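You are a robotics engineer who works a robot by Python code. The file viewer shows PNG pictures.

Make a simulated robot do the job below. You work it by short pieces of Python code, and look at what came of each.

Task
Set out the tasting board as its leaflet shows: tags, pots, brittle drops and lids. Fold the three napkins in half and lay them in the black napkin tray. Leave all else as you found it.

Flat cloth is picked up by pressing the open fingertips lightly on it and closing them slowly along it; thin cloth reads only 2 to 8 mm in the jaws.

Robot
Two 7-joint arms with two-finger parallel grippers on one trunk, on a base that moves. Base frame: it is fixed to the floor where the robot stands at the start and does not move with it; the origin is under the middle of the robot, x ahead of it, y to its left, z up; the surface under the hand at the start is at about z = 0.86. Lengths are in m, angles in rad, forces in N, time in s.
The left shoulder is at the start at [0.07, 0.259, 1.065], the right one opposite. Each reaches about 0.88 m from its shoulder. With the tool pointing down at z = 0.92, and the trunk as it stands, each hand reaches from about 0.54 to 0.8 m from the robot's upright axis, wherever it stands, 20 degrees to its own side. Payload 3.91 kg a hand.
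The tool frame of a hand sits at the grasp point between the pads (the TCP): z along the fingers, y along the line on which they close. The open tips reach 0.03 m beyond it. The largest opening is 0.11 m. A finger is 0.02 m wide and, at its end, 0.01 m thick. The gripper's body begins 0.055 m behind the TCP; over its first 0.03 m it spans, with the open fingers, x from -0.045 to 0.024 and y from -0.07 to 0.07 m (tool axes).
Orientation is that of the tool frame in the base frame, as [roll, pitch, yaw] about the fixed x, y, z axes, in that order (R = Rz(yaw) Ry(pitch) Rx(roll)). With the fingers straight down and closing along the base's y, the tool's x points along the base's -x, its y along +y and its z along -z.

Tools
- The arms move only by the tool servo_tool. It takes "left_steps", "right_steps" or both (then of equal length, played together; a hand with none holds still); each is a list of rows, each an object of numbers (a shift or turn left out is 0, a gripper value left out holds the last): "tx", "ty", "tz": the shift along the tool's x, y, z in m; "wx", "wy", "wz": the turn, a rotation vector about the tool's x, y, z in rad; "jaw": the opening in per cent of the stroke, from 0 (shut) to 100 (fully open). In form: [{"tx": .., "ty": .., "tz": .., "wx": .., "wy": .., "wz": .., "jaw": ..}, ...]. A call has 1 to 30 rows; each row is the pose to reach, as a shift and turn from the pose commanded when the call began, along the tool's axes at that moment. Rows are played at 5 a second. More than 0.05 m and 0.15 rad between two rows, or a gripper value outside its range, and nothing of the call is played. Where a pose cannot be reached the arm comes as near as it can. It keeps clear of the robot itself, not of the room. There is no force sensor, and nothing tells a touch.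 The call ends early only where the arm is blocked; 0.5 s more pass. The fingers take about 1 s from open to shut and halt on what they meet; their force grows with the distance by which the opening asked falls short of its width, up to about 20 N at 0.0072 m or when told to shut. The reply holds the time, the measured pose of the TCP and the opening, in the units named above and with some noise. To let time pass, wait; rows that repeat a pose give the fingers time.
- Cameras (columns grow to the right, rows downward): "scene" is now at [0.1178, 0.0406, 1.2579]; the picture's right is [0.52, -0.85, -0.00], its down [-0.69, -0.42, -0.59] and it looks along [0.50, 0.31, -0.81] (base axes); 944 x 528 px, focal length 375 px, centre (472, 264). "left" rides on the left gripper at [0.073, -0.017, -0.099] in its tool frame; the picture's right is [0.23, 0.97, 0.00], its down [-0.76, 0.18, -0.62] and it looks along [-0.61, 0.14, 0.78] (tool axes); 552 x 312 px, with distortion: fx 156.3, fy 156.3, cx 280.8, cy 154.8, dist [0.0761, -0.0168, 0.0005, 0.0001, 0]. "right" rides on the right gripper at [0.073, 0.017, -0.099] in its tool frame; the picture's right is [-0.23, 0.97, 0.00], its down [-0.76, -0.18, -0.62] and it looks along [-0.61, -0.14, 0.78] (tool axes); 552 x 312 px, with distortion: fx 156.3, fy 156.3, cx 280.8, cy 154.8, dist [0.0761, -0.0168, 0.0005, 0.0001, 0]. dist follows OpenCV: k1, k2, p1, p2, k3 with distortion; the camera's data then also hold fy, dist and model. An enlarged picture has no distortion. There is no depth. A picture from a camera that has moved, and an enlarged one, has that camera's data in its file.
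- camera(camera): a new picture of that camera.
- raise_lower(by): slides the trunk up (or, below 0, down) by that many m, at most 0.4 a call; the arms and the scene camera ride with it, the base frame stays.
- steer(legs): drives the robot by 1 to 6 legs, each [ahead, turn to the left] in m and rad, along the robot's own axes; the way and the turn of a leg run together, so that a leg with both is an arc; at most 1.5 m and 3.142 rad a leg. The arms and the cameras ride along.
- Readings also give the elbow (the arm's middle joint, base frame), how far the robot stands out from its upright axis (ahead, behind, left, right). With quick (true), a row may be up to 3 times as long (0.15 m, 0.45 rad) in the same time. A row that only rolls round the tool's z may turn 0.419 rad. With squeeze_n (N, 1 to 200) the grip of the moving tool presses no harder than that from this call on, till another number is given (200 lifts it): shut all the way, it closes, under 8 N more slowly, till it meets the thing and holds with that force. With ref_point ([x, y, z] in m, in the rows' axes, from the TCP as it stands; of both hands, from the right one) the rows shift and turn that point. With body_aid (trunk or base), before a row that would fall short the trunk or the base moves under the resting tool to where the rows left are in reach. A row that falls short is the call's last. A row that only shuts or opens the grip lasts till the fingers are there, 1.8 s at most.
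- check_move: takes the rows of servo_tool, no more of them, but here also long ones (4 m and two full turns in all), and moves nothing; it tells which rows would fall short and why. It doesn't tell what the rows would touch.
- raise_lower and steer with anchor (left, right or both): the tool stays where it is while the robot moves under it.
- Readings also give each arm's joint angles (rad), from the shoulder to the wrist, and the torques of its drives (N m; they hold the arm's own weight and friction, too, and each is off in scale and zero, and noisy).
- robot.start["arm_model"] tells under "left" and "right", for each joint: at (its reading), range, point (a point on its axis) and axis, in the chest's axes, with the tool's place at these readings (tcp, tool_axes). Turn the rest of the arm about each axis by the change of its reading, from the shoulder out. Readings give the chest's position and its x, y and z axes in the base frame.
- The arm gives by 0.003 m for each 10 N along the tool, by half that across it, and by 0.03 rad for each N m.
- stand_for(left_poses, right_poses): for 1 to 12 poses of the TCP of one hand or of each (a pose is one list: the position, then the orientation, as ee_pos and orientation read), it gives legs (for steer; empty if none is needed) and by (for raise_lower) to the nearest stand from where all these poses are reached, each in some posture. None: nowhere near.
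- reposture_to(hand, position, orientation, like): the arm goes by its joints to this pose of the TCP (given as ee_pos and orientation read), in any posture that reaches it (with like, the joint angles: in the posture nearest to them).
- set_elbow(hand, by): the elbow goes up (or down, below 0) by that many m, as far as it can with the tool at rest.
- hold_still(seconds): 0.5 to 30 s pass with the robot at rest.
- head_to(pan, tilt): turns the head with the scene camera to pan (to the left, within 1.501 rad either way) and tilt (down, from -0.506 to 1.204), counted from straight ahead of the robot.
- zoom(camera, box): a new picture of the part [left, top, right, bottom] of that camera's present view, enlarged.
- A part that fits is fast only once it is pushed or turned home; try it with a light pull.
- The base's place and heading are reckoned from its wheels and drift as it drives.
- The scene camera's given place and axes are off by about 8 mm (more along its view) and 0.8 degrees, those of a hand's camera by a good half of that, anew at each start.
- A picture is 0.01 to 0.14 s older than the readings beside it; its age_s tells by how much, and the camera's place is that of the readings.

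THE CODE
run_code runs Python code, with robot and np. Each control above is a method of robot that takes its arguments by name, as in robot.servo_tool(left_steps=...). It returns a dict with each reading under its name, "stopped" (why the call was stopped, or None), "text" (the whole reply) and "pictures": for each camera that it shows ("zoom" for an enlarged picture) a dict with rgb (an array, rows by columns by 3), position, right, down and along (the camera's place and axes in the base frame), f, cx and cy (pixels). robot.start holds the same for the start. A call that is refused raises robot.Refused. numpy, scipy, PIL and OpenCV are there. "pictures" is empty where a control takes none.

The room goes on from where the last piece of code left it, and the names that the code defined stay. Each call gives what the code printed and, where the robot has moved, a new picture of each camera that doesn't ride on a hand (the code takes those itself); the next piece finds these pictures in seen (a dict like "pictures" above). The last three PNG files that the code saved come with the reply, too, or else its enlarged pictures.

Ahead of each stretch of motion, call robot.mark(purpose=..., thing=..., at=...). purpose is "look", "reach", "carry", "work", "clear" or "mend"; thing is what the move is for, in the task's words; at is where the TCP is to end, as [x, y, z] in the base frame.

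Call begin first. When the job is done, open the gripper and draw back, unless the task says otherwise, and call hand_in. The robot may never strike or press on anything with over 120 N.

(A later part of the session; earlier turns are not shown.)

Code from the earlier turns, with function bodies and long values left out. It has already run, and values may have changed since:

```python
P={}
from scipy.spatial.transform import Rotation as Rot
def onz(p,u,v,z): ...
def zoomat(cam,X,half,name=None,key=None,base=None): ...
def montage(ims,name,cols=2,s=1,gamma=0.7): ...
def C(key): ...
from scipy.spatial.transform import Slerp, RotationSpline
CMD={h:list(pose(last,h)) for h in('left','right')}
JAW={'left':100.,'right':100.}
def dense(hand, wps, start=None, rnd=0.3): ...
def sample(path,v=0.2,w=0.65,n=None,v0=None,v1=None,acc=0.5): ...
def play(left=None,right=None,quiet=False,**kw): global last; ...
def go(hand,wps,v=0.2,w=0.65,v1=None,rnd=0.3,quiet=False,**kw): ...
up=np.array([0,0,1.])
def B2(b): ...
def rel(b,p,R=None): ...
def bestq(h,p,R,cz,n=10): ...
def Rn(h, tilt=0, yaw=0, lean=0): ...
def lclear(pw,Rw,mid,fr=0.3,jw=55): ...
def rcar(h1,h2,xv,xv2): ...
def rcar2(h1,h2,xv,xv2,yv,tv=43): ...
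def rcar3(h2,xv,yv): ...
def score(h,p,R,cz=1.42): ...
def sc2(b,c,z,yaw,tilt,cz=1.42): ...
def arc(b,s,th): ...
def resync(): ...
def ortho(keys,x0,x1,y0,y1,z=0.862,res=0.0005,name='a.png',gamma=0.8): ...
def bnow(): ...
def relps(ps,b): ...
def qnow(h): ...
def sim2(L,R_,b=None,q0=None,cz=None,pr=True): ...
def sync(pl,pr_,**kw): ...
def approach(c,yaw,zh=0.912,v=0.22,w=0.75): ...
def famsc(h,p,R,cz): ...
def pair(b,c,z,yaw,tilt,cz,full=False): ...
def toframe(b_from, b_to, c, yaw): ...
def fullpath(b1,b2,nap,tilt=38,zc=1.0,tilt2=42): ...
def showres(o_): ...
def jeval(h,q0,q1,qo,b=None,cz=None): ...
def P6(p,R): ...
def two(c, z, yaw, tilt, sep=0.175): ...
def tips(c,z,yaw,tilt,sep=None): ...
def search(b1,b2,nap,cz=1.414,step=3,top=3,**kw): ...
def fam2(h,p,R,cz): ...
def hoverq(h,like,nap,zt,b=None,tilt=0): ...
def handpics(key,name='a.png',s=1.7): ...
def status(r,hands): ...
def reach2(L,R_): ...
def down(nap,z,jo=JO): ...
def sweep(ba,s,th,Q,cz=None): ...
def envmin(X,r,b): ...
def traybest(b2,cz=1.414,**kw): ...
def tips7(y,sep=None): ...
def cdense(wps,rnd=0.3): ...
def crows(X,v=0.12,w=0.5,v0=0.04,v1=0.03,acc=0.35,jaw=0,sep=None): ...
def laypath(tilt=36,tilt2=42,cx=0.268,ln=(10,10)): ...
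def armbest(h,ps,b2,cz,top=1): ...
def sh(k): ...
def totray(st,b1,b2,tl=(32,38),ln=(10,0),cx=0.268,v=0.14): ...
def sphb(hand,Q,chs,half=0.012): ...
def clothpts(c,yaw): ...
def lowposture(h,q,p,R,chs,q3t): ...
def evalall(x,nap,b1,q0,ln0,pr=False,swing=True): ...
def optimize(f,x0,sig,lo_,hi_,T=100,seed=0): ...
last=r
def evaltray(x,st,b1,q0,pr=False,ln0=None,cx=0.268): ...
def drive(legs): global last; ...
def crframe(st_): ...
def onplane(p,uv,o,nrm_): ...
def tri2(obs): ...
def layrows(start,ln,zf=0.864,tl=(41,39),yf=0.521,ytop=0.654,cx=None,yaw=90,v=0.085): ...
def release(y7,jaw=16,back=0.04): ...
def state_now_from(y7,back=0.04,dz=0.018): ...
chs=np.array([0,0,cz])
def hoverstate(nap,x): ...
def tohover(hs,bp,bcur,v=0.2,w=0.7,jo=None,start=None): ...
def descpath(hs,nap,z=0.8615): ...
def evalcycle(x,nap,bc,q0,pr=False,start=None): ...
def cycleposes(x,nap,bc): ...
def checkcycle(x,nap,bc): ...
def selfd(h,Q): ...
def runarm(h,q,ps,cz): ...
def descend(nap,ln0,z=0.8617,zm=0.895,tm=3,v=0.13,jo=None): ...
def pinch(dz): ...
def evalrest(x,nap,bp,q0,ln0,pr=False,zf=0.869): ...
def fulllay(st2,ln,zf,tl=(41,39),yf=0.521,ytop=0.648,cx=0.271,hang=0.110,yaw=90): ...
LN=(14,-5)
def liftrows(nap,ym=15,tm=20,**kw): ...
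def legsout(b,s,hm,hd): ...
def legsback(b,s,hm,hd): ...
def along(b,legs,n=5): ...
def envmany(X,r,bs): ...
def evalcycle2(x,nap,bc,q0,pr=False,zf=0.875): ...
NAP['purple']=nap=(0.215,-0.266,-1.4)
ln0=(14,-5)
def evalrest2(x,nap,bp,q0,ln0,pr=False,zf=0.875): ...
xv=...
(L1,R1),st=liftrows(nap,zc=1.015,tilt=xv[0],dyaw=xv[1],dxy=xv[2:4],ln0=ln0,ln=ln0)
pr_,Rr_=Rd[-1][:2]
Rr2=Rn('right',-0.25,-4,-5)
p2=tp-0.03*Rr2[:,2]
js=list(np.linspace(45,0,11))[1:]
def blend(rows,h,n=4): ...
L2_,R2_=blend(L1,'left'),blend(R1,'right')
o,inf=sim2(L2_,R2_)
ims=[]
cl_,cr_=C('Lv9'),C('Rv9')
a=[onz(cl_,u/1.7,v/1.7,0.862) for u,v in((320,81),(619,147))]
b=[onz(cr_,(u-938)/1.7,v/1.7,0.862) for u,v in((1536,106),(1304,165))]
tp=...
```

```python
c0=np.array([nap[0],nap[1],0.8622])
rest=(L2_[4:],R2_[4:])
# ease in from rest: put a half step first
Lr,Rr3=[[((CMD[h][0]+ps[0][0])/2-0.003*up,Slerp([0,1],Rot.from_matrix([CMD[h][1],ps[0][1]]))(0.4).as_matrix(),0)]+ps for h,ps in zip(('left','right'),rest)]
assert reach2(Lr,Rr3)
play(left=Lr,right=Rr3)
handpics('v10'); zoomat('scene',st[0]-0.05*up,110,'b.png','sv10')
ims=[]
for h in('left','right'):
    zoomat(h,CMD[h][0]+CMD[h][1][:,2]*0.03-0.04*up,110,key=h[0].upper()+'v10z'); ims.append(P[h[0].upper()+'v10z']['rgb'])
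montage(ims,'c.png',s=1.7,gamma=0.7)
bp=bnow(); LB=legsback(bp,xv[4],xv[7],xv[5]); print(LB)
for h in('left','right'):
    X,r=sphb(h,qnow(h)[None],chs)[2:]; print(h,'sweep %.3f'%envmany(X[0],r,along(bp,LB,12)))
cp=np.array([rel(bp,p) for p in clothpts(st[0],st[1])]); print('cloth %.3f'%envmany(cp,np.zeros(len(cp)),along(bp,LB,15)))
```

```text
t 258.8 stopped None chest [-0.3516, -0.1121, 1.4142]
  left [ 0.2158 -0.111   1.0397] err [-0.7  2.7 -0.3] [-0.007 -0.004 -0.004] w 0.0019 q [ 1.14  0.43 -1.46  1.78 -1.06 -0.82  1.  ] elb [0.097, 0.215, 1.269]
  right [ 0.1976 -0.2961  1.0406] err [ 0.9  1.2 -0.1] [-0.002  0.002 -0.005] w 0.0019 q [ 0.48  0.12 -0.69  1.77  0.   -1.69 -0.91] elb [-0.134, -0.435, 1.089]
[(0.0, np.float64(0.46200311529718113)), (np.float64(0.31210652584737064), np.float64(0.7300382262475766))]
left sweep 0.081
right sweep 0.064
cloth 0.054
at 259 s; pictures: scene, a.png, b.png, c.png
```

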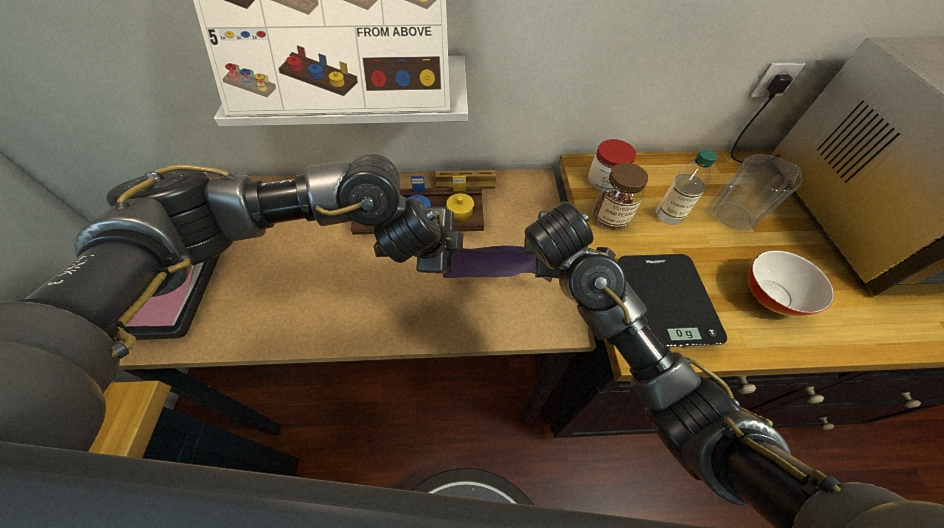

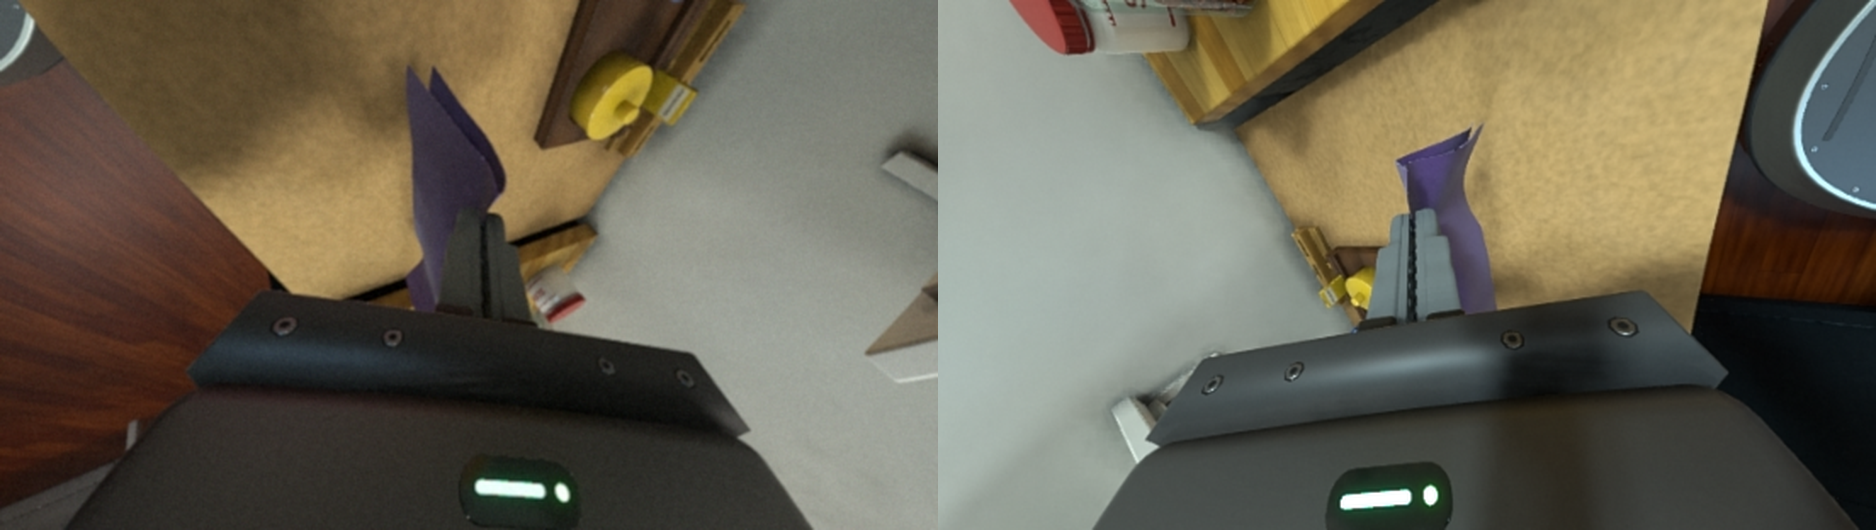

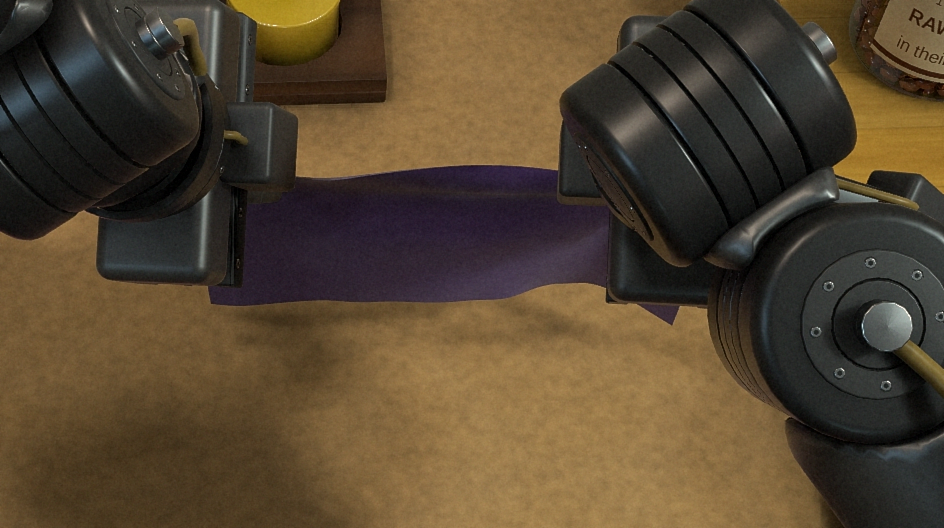

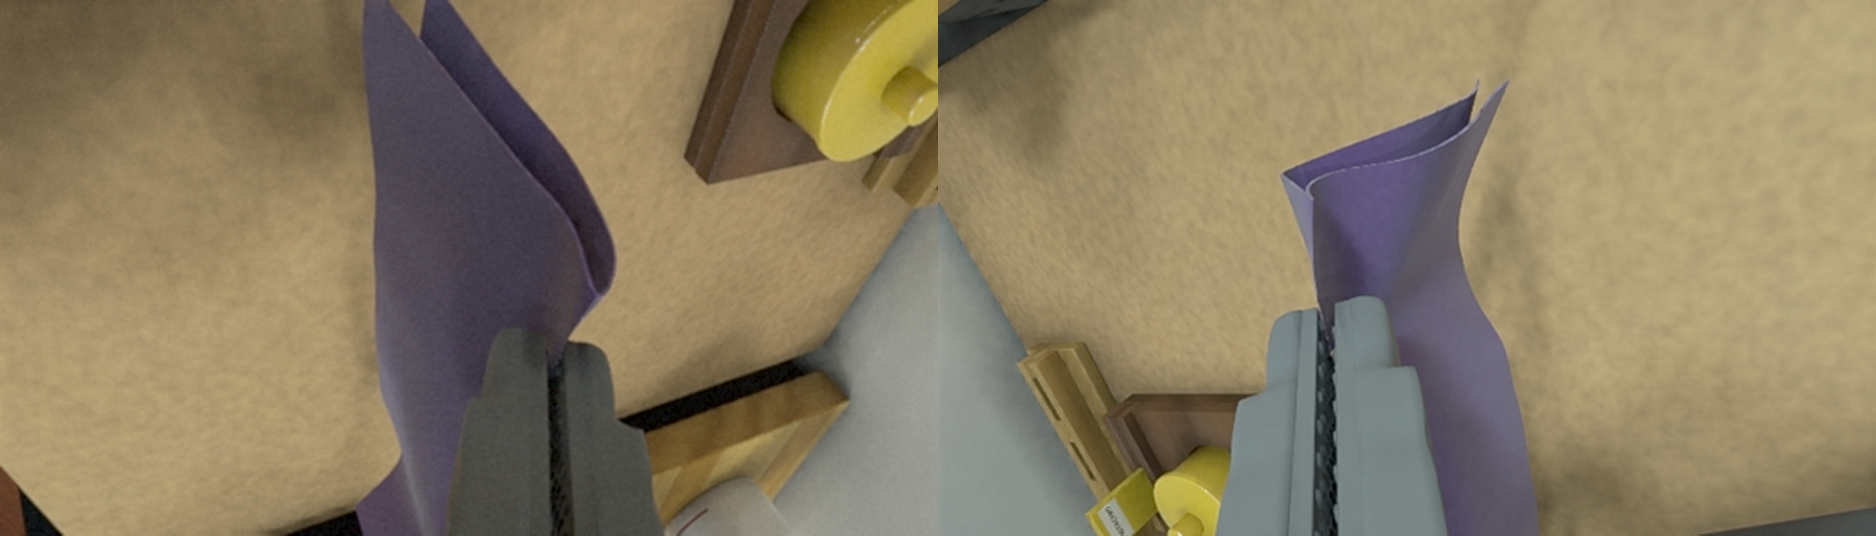

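```python
robot.mark(purpose='carry',thing='purple napkin',at=[0.18,0.5,0.91])
ba,bb=drive(LB)
c2,y2=toframe(ba,bb,st[0],st[1]); st2=(c2,y2,st[2],st[3]); print(st2)
handpics('v11'); zoomat('scene',[0.22,0.565,0.89],140,'b.png','sv11')
ortho(['sv11','Lv11','Rv11'],0.09,0.45,0.43,0.70,z=0.884,name='c.png',gamma=0.55)
P['sv11full']=robot.camera(camera='scene')['pictures']['scene']
```

```text
t 263.4 stopped None chest [-0.1146, 0.0786, 1.4142]
  left [0.0825 0.611  1.0401] err [-2.9  0.6  0.1] [ 0.009 -0.008 -0.004] w 0.0019 q [ 1.14  0.43 -1.46  1.78 -1.06 -0.82  0.99] elb [-0.265, 0.615, 1.268]
  right [0.2491 0.5291 1.0406] err [-1.3  1.5 -0.1] [-0.003 -0.001 -0.006] w 0.0019 q [ 0.48  0.12 -0.69  1.77  0.   -1.69 -0.91] elb [0.264, 0.171, 1.089]
[-0.1144, 0.0839, 1.062] [-0.1146  0.0786  1.0646] []
(array([0.1791, 0.5803, 1.015 ]), np.float64(63.49683510367819), np.float64(30.8172560203724), (14, -5))
at 266 s; pictures: scene, a.png, b.png, c.png
```

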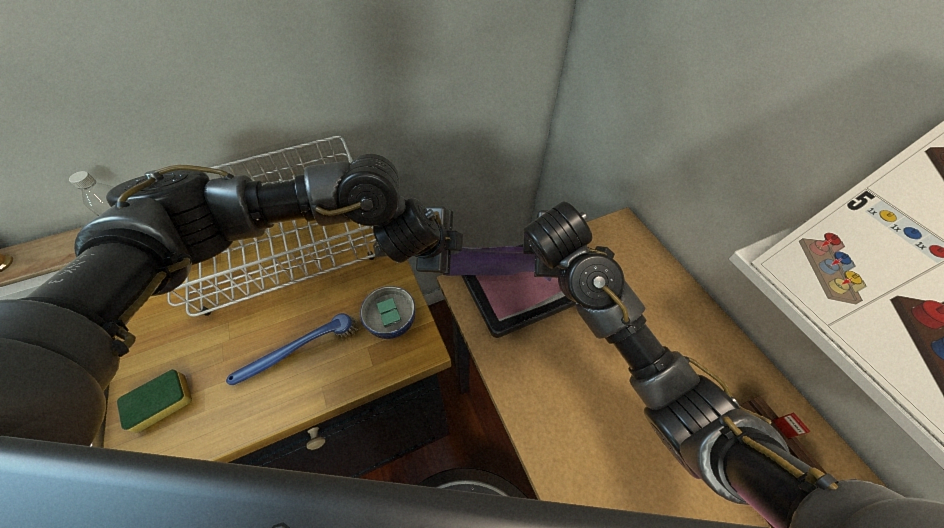

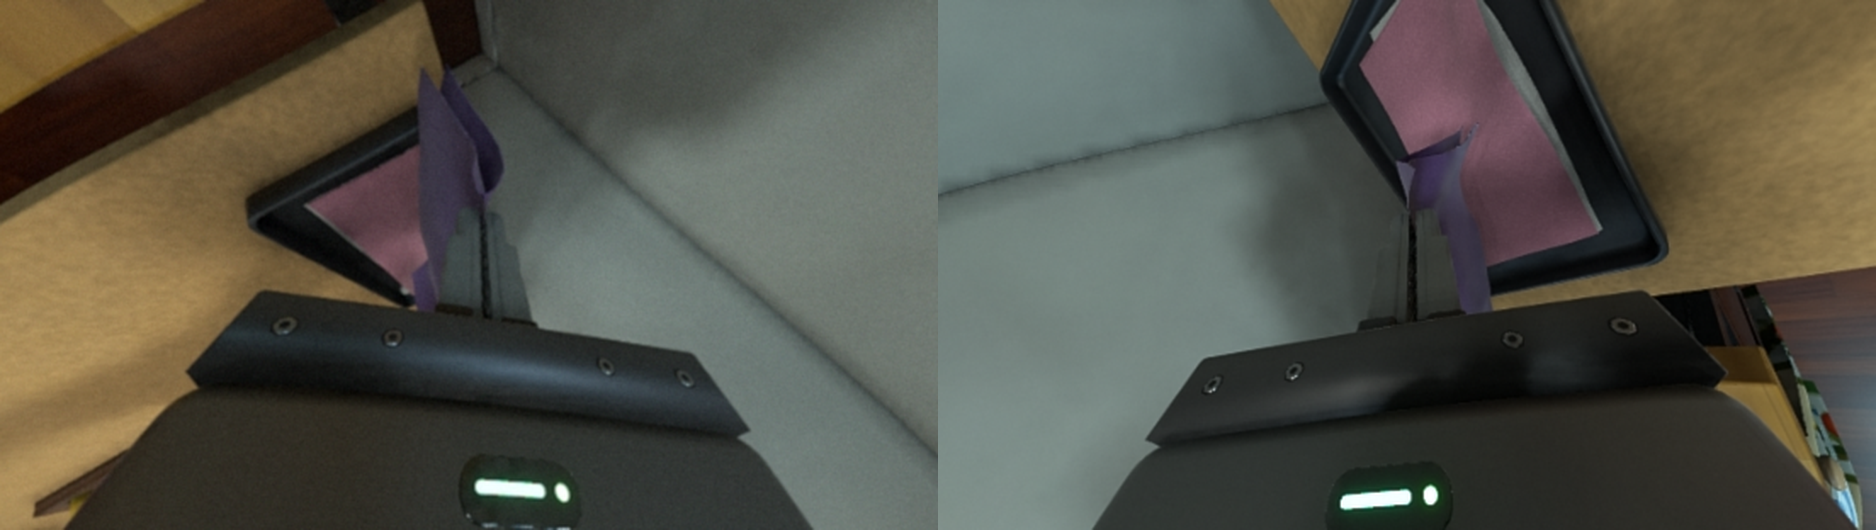

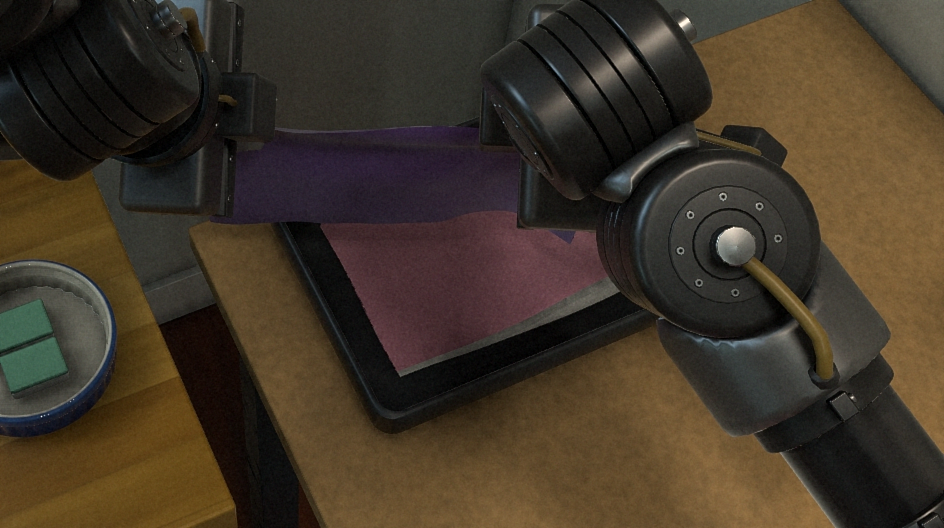

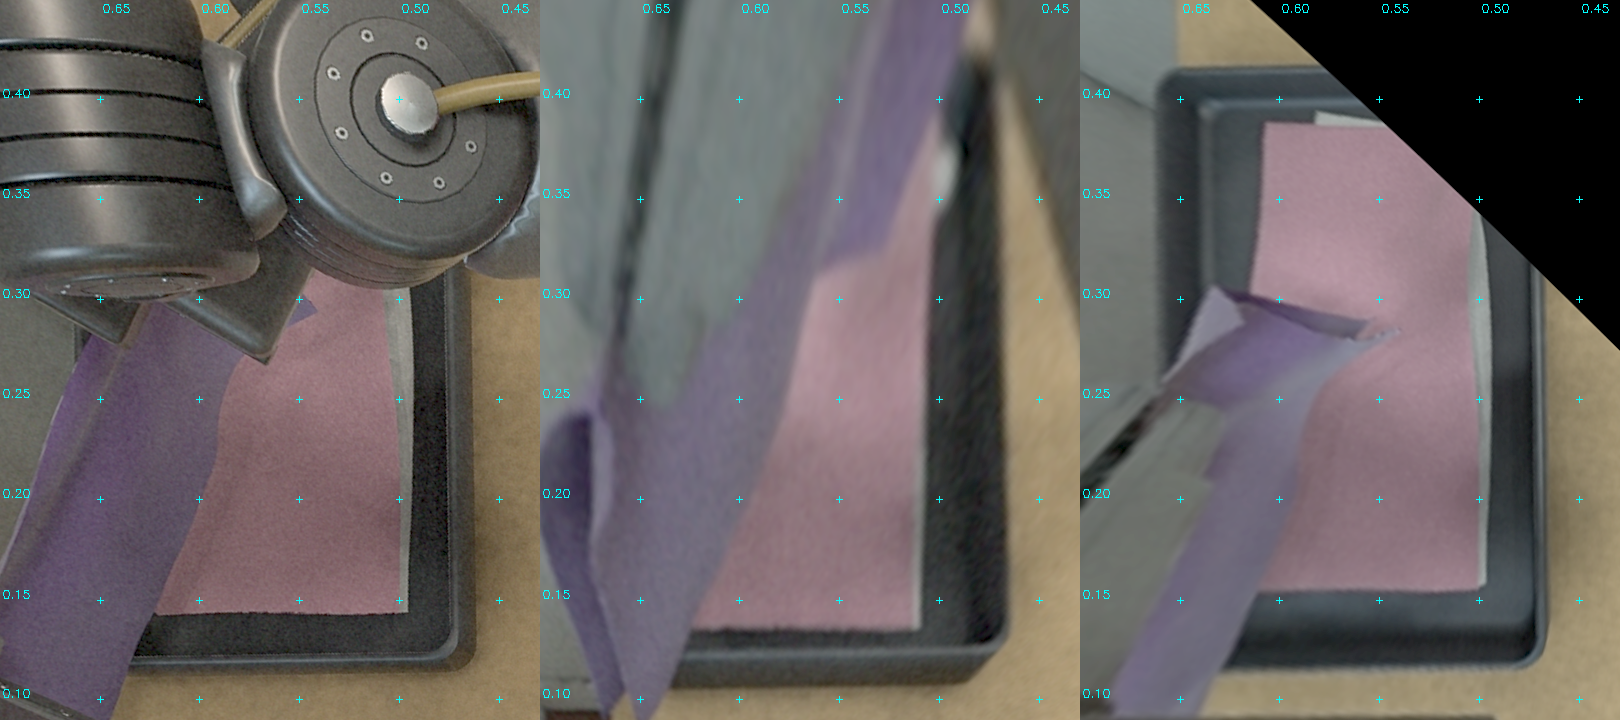

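```python
ims=[]
for h in('left','right'):
    zoomat(h,CMD[h][0]+CMD[h][1][:,2]*0.03-0.055*up,120,key=h[0].upper()+'v12z'); ims.append(P[h[0].upper()+'v12z']['rgb'])
montage(ims,'c.png',s=1.7,gamma=0.7)
o_,u_,n_=crframe(st2)
for obs in ([('sv11',(211,222)),('Lv11',(422/1.7,67/1.7))],[('sv11',(570,243)),('Rv11',((1478-938)/1.7,122/1.7))]):
    X=tri2(obs)-o_; print('u %.4f n %.4f z %.4f'%(X@u_,X@n_,X[2]))
print('shelf corner',np.round(onz(C('sv11full'),735,254,1.19),3))
Lb,Rb_=fulllay(st2,LN,0.873,tl=(42,40),ytop=0.654,yf=0.523,cx=0.270,hang=0.103); o,inf=sim2(Lb,Rb_); print(selfd('right',o['right']).min(),reach2(Lb,Rb_))
```

```text
u 0.1235 n 0.0106 z -0.1141
u -0.1167 n 0.0044 z -0.1115
shelf corner [0.412 0.333 1.19 ]
left ok 19 m 0.17(j2) body 0.206 {'lcounter': 0.056, 'rack': 0.08, 'bowl': 0.076} jump 0.10 [ 0.92 -0.1  -1.71  1.23 -0.87 -1.29  1.36]
right ok 19 m 0.23(j2) body 0.197 {'shelf': 0.034} jump 0.11 [ 0.23  0.06  0.01  1.45 -0.51 -0.94 -1.51]
   arms apart 0.098
0.09215306756661176 True
at 266 s; pictures: scene, c.png
```

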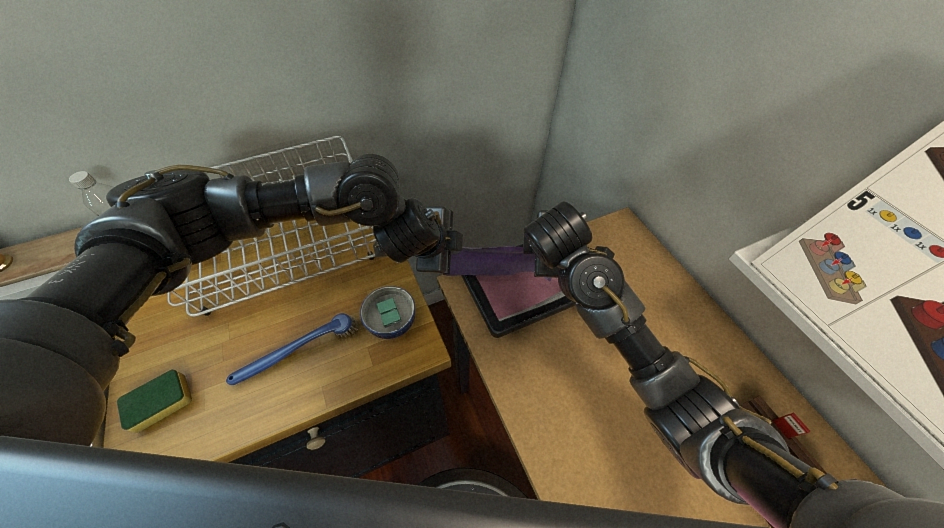

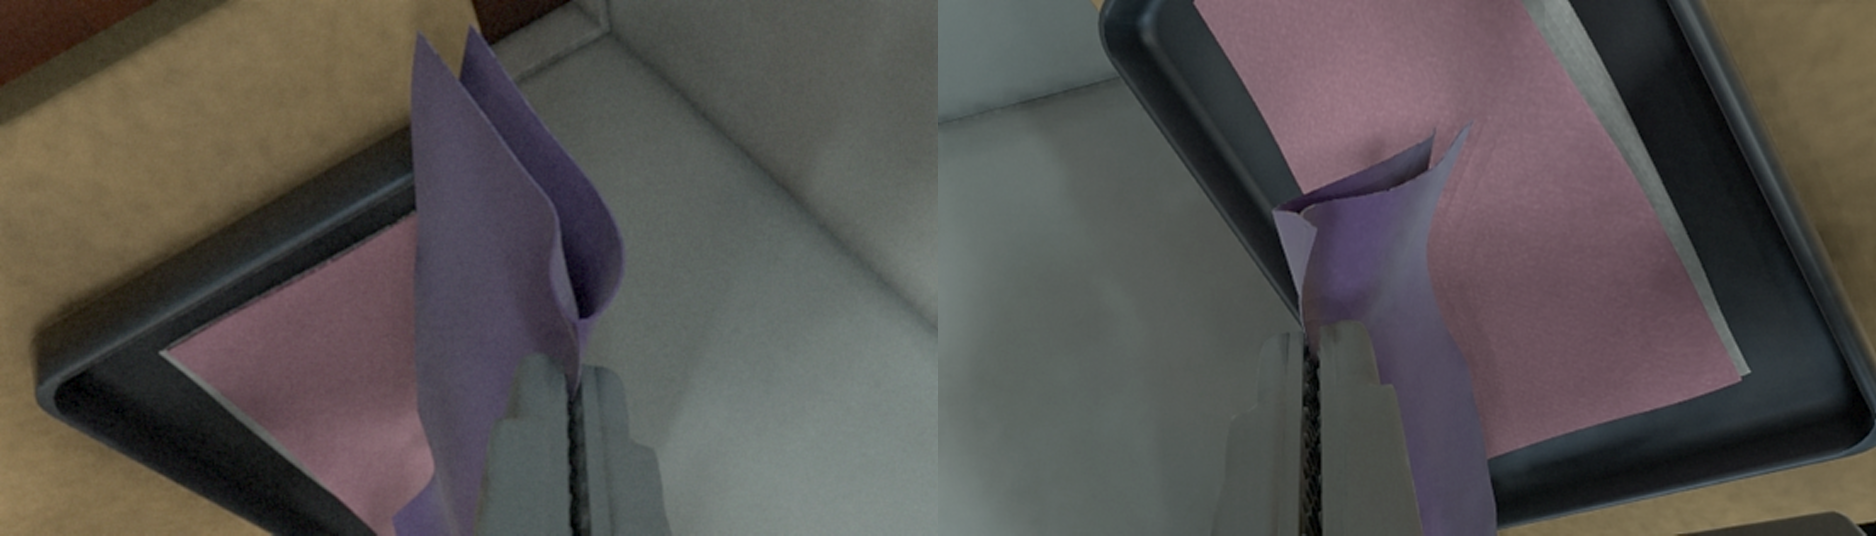

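```python
Lb,Rb_=fulllay(st2,LN,0.876,tl=(42,42),ytop=0.650,yf=0.522,cx=0.271,hang=0.101)
def lastoff(rows,dz,n=6): return [(p+dz*up*max(0,(i-(len(rows)-1-n))/n),R,j) for i,(p,R,j) in enumerate(rows)]
Lb,Rb_=lastoff(Lb,-0.003),lastoff(Rb_,0.004)
o,inf=sim2(Lb,Rb_); assert inf['ok'] and inf['right']['env']>0.025 and reach2(Lb,Rb_)
robot.mark(purpose='carry',thing='purple napkin',at=[float(v) for v in Lb[-1][0]])
play(left=Lb,right=Rb_)
handpics('v13'); zoomat('scene',[0.27,0.565,0.88],110,'b.png','sv13')
ortho(['sv13','Lv13','Rv13'],0.09,0.45,0.43,0.70,z=0.872,name='c.png',gamma=0.6)
```

```text
left ok 19 m 0.15(j2) body 0.205 {'lcounter': 0.055, 'rack': 0.08, 'bowl': 0.078} jump 0.10 [ 0.92 -0.12 -1.75  1.21 -0.87 -1.31  1.38]
right ok 19 m 0.23(j2) body 0.197 {'shelf': 0.034} jump 0.12 [ 0.21  0.05  0.04  1.48 -0.53 -0.92 -1.52]
   arms apart 0.098
t 270.0 stopped None chest [-0.1145, 0.08, 1.4141]
  left [0.1714 0.5047 0.9056] err [-2.3  2.2 -0. ] [ 0.008 -0.011 -0.004] w 0.0019 q [ 0.92 -0.1  -1.75  1.24 -0.82 -1.33  1.35] elb [-0.107, 0.491, 1.183]
  right [0.3571 0.5034 0.9123] err [-1.3  1.4 -0.9] [-0.003  0.    -0.007] w 0.0019 q [ 0.21  0.08 -0.01  1.48 -0.52 -0.91 -1.48] elb [0.226, 0.096, 1.052]
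at 270 s; pictures: scene, a.png, b.png, c.png
```

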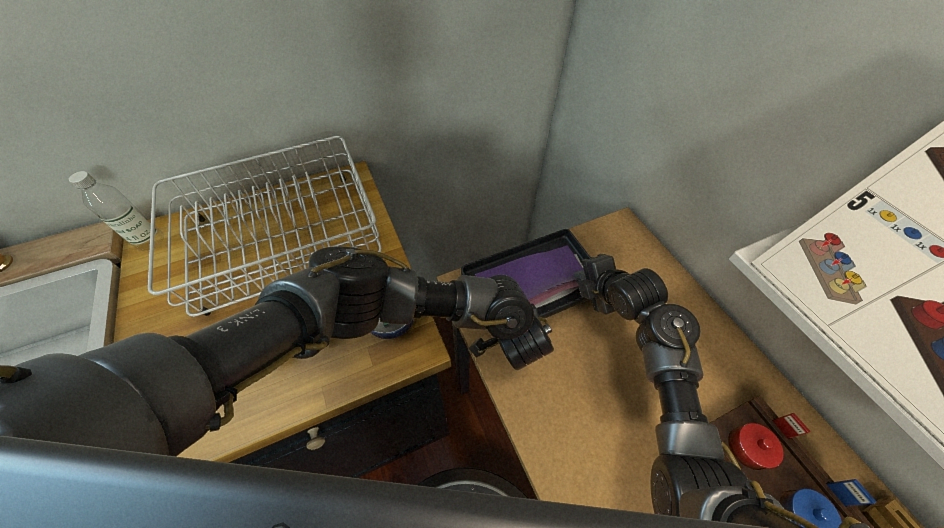

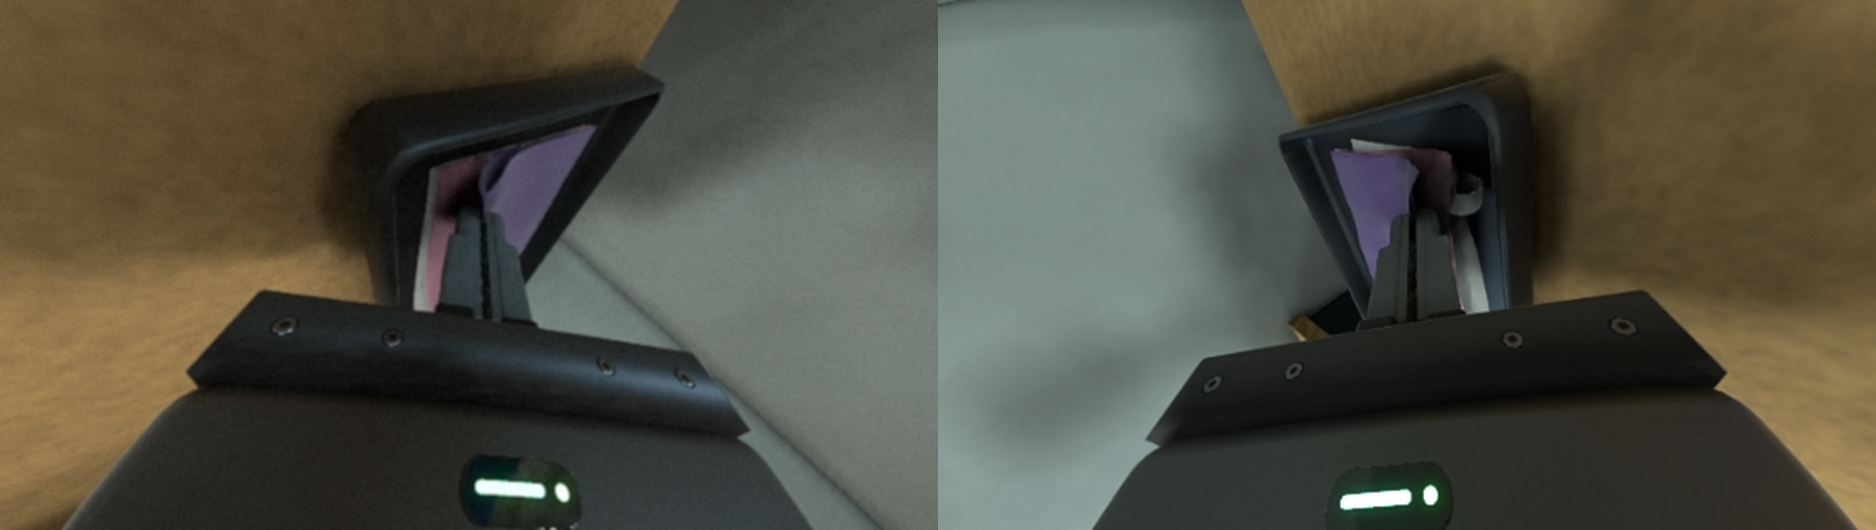

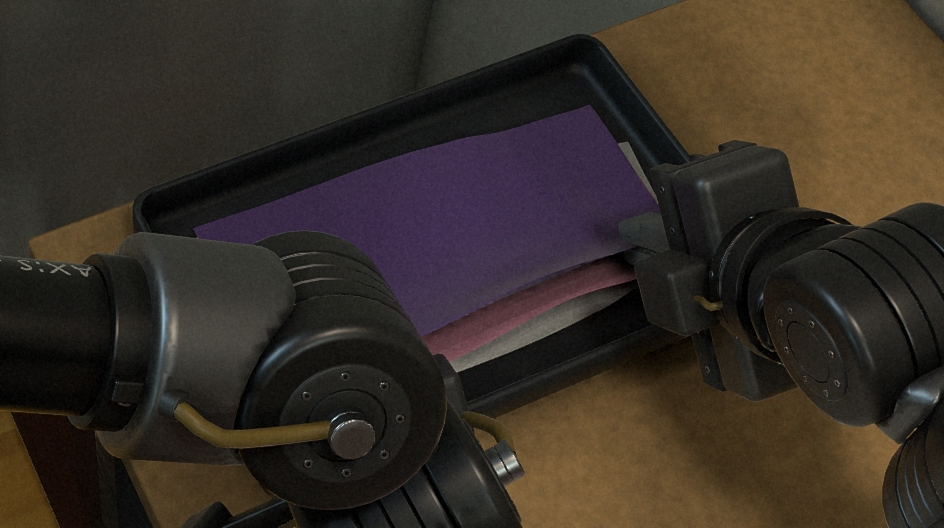

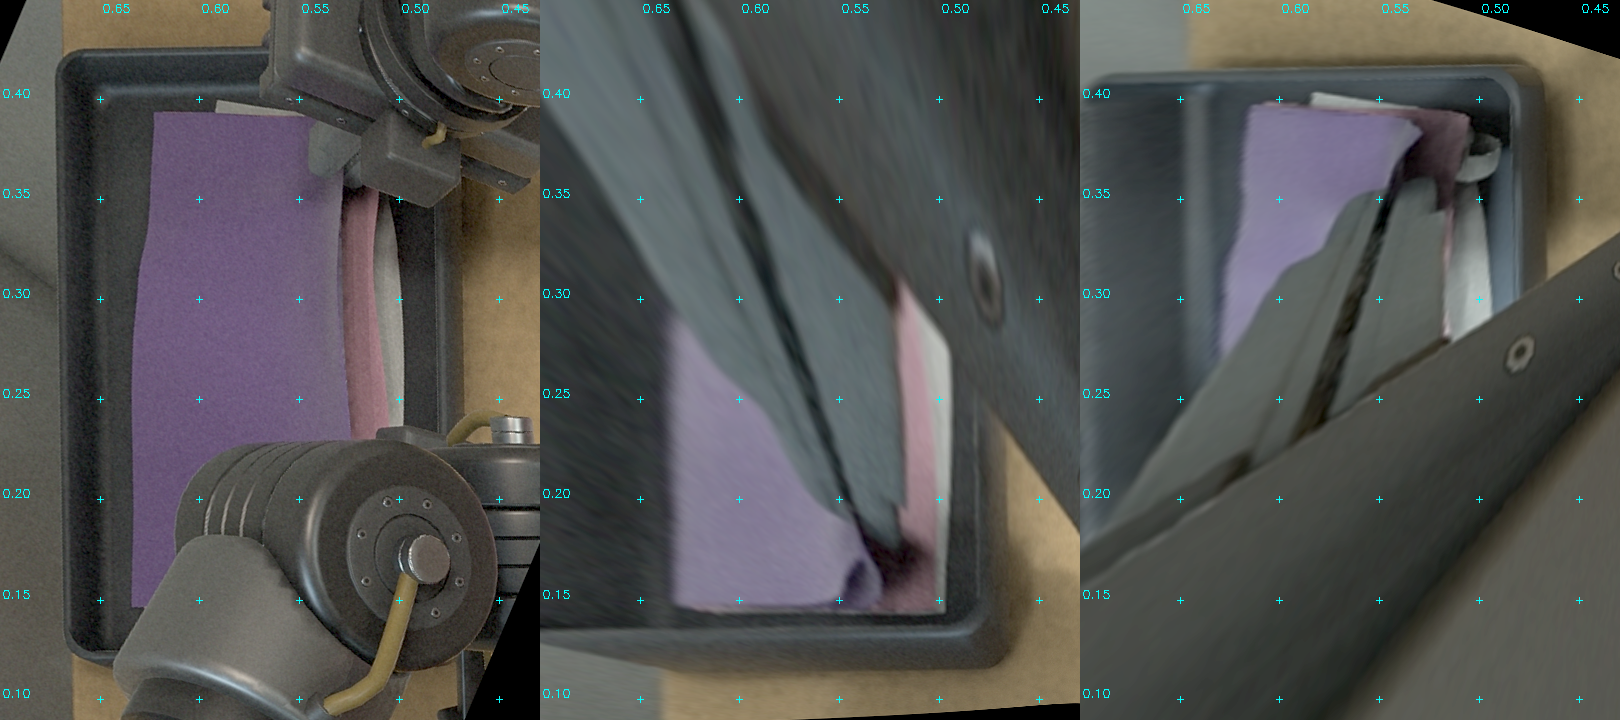

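```python
def release2(jaw=16,back=0.04):
    out={}
    for h in('left','right'):
        p,R=CMD[h]; z=R[:,2]; a=[(p+0.003*up,R,jaw)]
        out[h]=a+sample(dense(h,[(p+0.004*up-0.015*z,R,jaw),(p+0.018*up-back*z,R,jaw+6)],start=a[-1]),v=0.07,n=5)
    return out['left'],out['right']
Lc,Rc=release2(); o,inf=sim2(Lc,Rc); assert inf['ok'] and reach2(Lc,Rc)
robot.mark(purpose='clear',thing='purple napkin',at=[float(v) for v in Lc[-1][0]])
play(left=Lc[:1],right=Rc[:1],quiet=True); play(left=Lc[1:],right=Rc[1:])
handpics('v14'); zoomat('scene',[0.27,0.565,0.88],110,None,'sv14')
ortho(['sv14','Lv14','Rv14'],0.09,0.45,0.43,0.70,z=0.874,name='c.png',gamma=0.6)
zoomat('right',[0.375,0.545,0.875],75,key='Rv15'); zoomat('left',[0.165,0.545,0.875],75,key='Lv15')
montage([P['Lv15']['rgb'],P['Rv15']['rgb']],'b.png',s=1.7,gamma=0.65)
```

```text
left ok 6 m 0.16(j2) body 0.193 {'lcounter': 0.051} jump 0.07 [ 0.77 -0.08 -1.41  1.4  -1.1  -1.6   1.31]
right ok 6 m 0.32(j2) body 0.210 {'shelf': 0.042} jump 0.06 [ 0.18  0.05  0.13  1.69 -0.8  -1.06 -1.31]
   arms apart 0.098
t 273.1 stopped None chest [-0.1145, 0.0798, 1.4145]
  left [0.1615 0.4789 0.9522] err [-2.6  2.3 -0.3] [ 0.004 -0.01  -0.006] w 0.0241 q [ 0.78 -0.06 -1.44  1.43 -1.06 -1.58  1.3 ] elb [-0.133, 0.475, 1.149]
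  right [0.354  0.4766 0.9601] err [-0.9  1.3 -0.7] [-0.    -0.001 -0.008] w 0.0248 q [ 0.18  0.05  0.12  1.69 -0.76 -1.06 -1.34] elb [0.212, 0.088, 1.048]
at 273 s; pictures: scene, a.png, c.png, b.png
```

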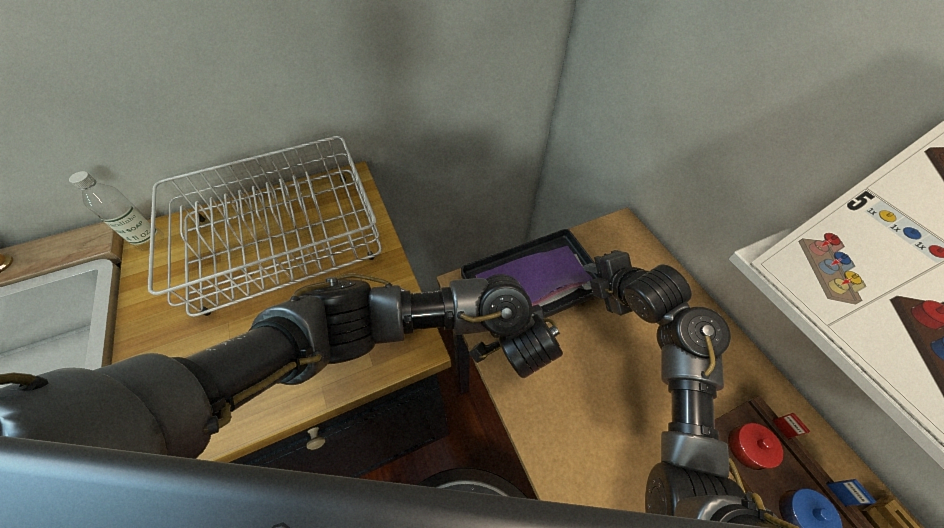

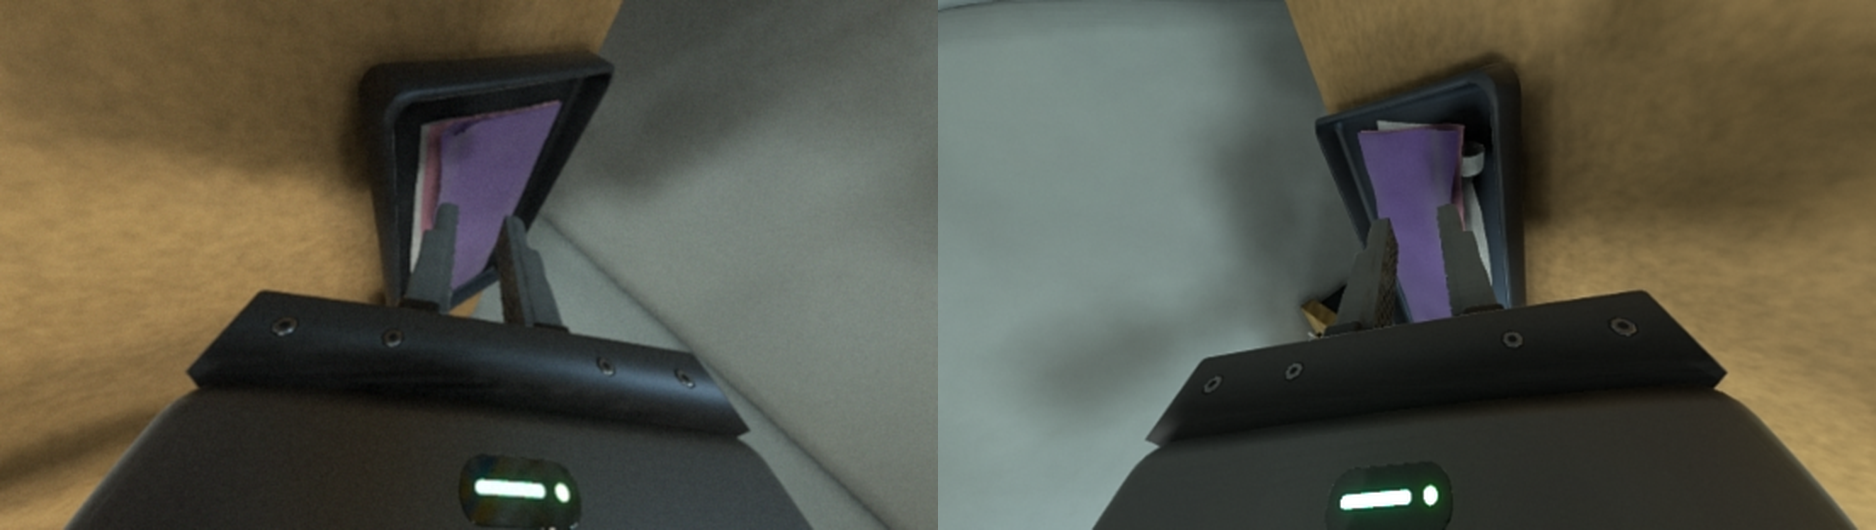

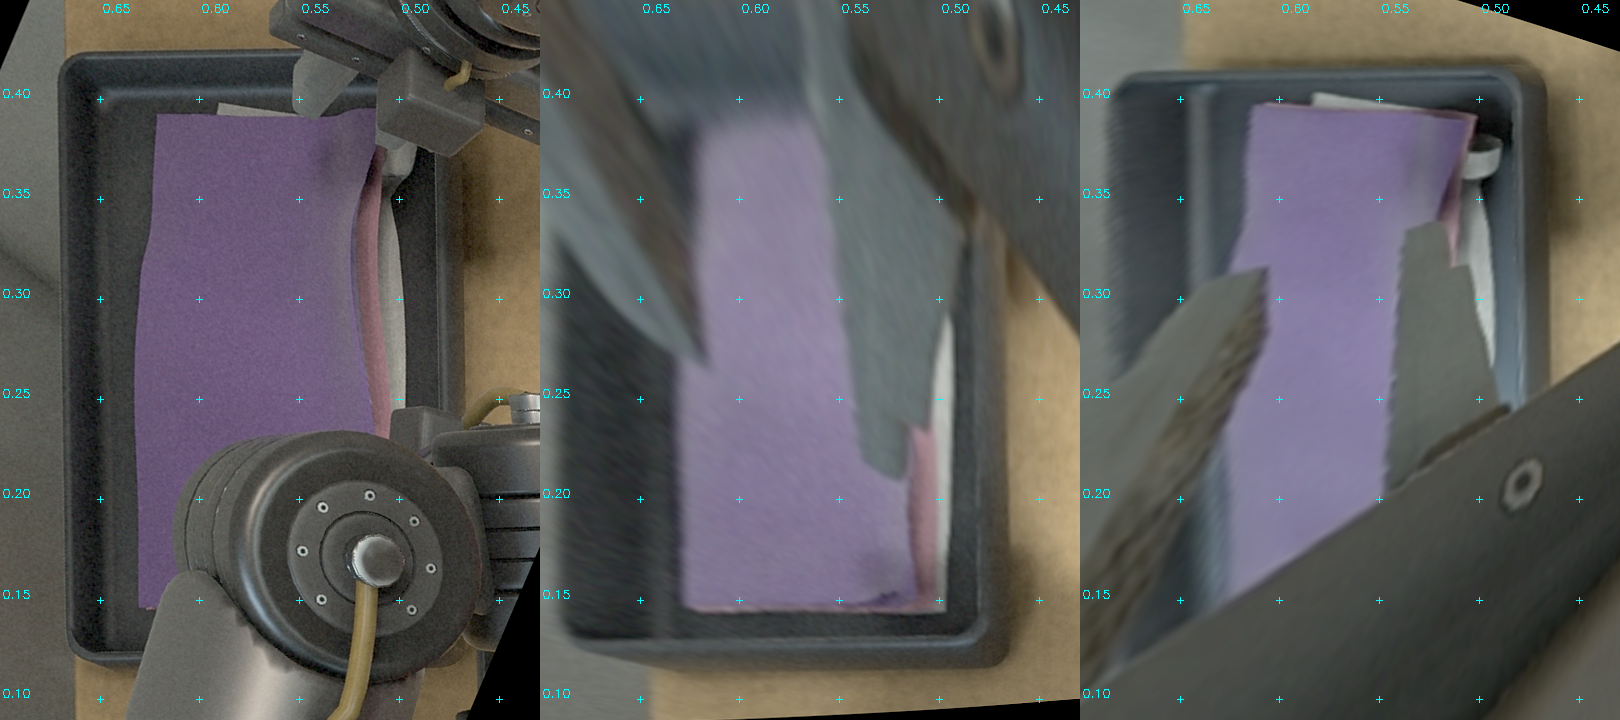

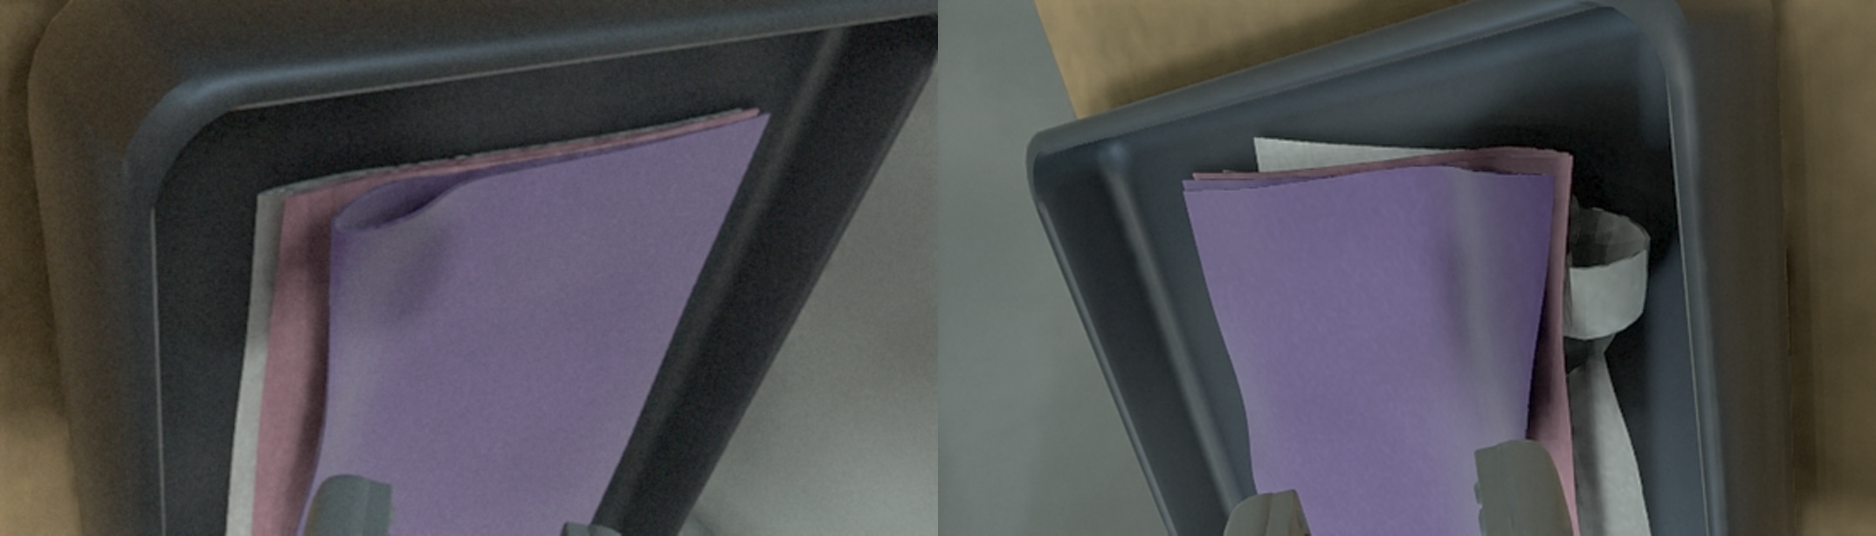

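```python
print(last['time_s'],{h:np.round(CMD[h][0],4) for h in CMD},JAW)
def retreat(dl,dr,jaw=70):
    return sync(*[dense(h,[(CMD[h][0]+np.array(d),CMD[h][1],jaw)]) for h,d in(('left',dl),('right',dr))],v=0.15)
for dl,dr in (([-0.09,-0.05,0.06],[-0.05,-0.12,0.04]),([-0.10,-0.03,0.06],[-0.06,-0.13,0.04]),([-0.08,-0.07,0.06],[-0.04,-0.13,0.03])):
    print(dl,dr); Lz,Rz=retreat(dl,dr); o,inf=sim2(Lz,Rz); print('   self',selfd('left',o['left']).min().round(3),selfd('right',o['right']).min().round(3))
```

```text
273.1 {'left': array([0.1641, 0.4766, 0.9525]), 'right': array([0.3549, 0.4753, 0.9608])} {'left': 22.0, 'right': 22.0}
[-0.09, -0.05, 0.06] [-0.05, -0.12, 0.04]
left ok 6 m 0.00(j6) body 0.137 {} jump 0.15 [ 0.38  0.05 -1.08  1.96 -0.99 -2.01  0.83]
right ok 6 m 0.00(j5) body 0.198 {'shelf': 0.001} jump 0.18 [-0.01  0.12  0.26  2.16 -1.47 -1.07 -0.64]
   arms apart 0.106
   self 0.079 0.115
[-0.1, -0.03, 0.06] [-0.06, -0.13, 0.04]
left ok 7 m 0.01(j6) body 0.146 {} jump 0.12 [ 0.32  0.04 -0.93  1.97 -1.16 -2.    0.85]
right ok 7 m 0.00(j5) body 0.196 {'shelf': 0.006} jump 0.16 [-0.05  0.12  0.25  2.2  -1.47 -1.07 -0.62]
   arms apart 0.106
   self 0.077 0.114
[-0.08, -0.07, 0.06] [-0.04, -0.13, 0.03]
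left ok 6 m 0.00(j6) body 0.129 {} jump 0.24 [ 0.48  0.06 -1.29  1.95 -0.71 -2.01  0.77]
right ok 6 m 0.01(j5) body 0.203 {'shelf': 0.006} jump 0.16 [-0.04  0.07  0.35  2.14 -1.46 -1.04 -0.75]
   arms apart 0.106
   self 0.081 0.116
at 273 s; pictures: none, as the robot has not moved
```

```python
def retreat(y,jo=70):
    T=tips7(y); paths=[]
    for h in('left','right'):
        s0=(CMD[h][0],CMD[h][1],JAW[h]); p,R=T[h]
        pm=s0[0]+(p-s0[0])*0.35; pm[2]=s0[0][2]+(p[2]-s0[0][2])*0.8
        paths.append(dense(h,[(pm,Slerp([0,1],Rot.from_matrix([s0[1],R]))(0.4).as_matrix(),s0[2]+(jo-s0[2])*0.3),(p,R,jo)],start=s0,rnd=0.45))
    return sync(*paths,v=0.2,w=0.6),T
for y in ([0.17,0.50,0.965,66,32,14,-5],[0.16,0.48,0.975,66,32,14,-5],[0.15,0.47,0.975,64,28,12,-5],[0.14,0.48,0.98,62,28,12,-5]):
    (L,R_),T=retreat(y)
    print(y,[np.round(T[h][0],3) for h in T],len(L))
    out,info=sim2(L,R_)
    print('  self',[round(float(selfd(h,out[h]).min()),3) for h in out])
print(bnow(), last['text'])
```

```text
[0.17, 0.5, 0.965, 66, 32, 14, -5] [array([0.075, 0.525, 0.99 ]), array([0.243, 0.45 , 0.99 ])] 6
left ok 6 m 0.14(j5) body 0.194 {'lcounter': 0.079, 'bowl': 0.071} jump 0.14 [ 0.75  0.32 -1.17  1.87 -1.24 -1.19  0.96]
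right ok 6 m 0.30(j2) body 0.195 {'shelf': 0.039} jump 0.32 [ 0.32  0.32 -0.83  1.95  0.1  -1.58 -0.86]
   arms apart 0.097
  self [0.116, 0.097]
[0.16, 0.48, 0.975, 66, 32, 14, -5] [array([0.065, 0.505, 1.   ]), array([0.233, 0.43 , 1.   ])] 6
left ok 6 m 0.00(j5) body 0.176 {'bowl': 0.073} jump 0.25 [ 0.26  0.01 -0.41  1.94 -1.47 -1.5   0.36]
right ok 6 m 0.29(j2) body 0.185 {'shelf': 0.037} jump 0.31 [ 0.29  0.34 -0.81  2.04 -0.04 -1.64 -0.74]
   arms apart 0.097
  self [0.095, 0.089]
[0.15, 0.47, 0.975, 64, 28, 12, -5] [array([0.057, 0.5  , 1.001]), array([0.222, 0.419, 1.001])] 7
left ok 7 m 0.00(j2) body 0.157 {'lcounter': 0.076, 'bowl': 0.068} jump 0.33 [ 0.11 -0.27 -0.05  1.96 -1.46 -1.66 -0.12]
right ok 7 m 0.27(j6) body 0.176 {'shelf': 0.037} jump 0.25 [ 0.22  0.23 -0.66  2.05 -0.23 -1.74 -0.7 ]
   arms apart 0.094
  self [0.078, 0.08]
[0.14, 0.48, 0.98, 62, 28, 12, -5] [array([0.049, 0.513, 1.006]), array([0.211, 0.427, 1.006])] 7
left ok 7 m 0.00(j2) body 0.155 {'lcounter': 0.077, 'bowl': 0.058} jump 0.39 [ 0.08 -0.27 -0.02  2.   -1.19 -1.63 -0.45]
right ok 7 m 0.23(j6) body 0.176 {'shelf': 0.037} jump 0.27 [ 0.27  0.24 -0.75  2.04 -0.18 -1.78 -0.64]
   arms apart 0.093
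  self [0.078, 0.076]
(np.float64(-0.1145), np.float64(0.0798), np.float64(1.064562243947372)) time_s: 273.1
left_ee_pos: [0.1615, 0.4789, 0.9522]
left_orientation: [2.388, 0.19, 2.969]
left_gripper_width: 0.0241
left_joint angles: [0.777, -0.058, -1.436, 1.426, -1.058, -1.585, 1.295]
left_joint torques: [14.13, -5.55, 3.82, 2.19, 0.28, -0.39, -0.01]
left_elbow: [-0.133, 0.475, 1.149]
right_ee_pos: [0.354, 0.4766, 0.9601]
right_orientation: [-2.407, -0.066, -0.066]
right_gripper_width: 0.0248
right_joint angles: [0.175, 0.049, 0.119, 1.689, -0.763, -1.061, -1.335]
right_joint torques: [10.02, 0.53, -0.64, 7.57, 0.48, 0.72, -0.05]
right_elbow: [0.212, 0.088, 1.048]
left joints allow a turn about the tool's z of: [4.712, -3.84]
right joints allow a turn about the tool's z of: [0.698, -3.316]
trunk travel left (down, up): [-0.924, 0.016]
robot x, y, heading: [-0.1143, 0.0841, 1.062]
stands out: [0.61, 0.28, 0.32, 0.36]
chest position: [-0.1145, 0.0798, 1.4145]
chest axes: [[0.4849, 0.8746, 0.0], [-0.8746, 0.4849, 0.0001], [0.0001, 0.0, 1.0]]
head pan, tilt: [0.099, 0.948]
at 273 s; pictures: none, as the robot has not moved
```

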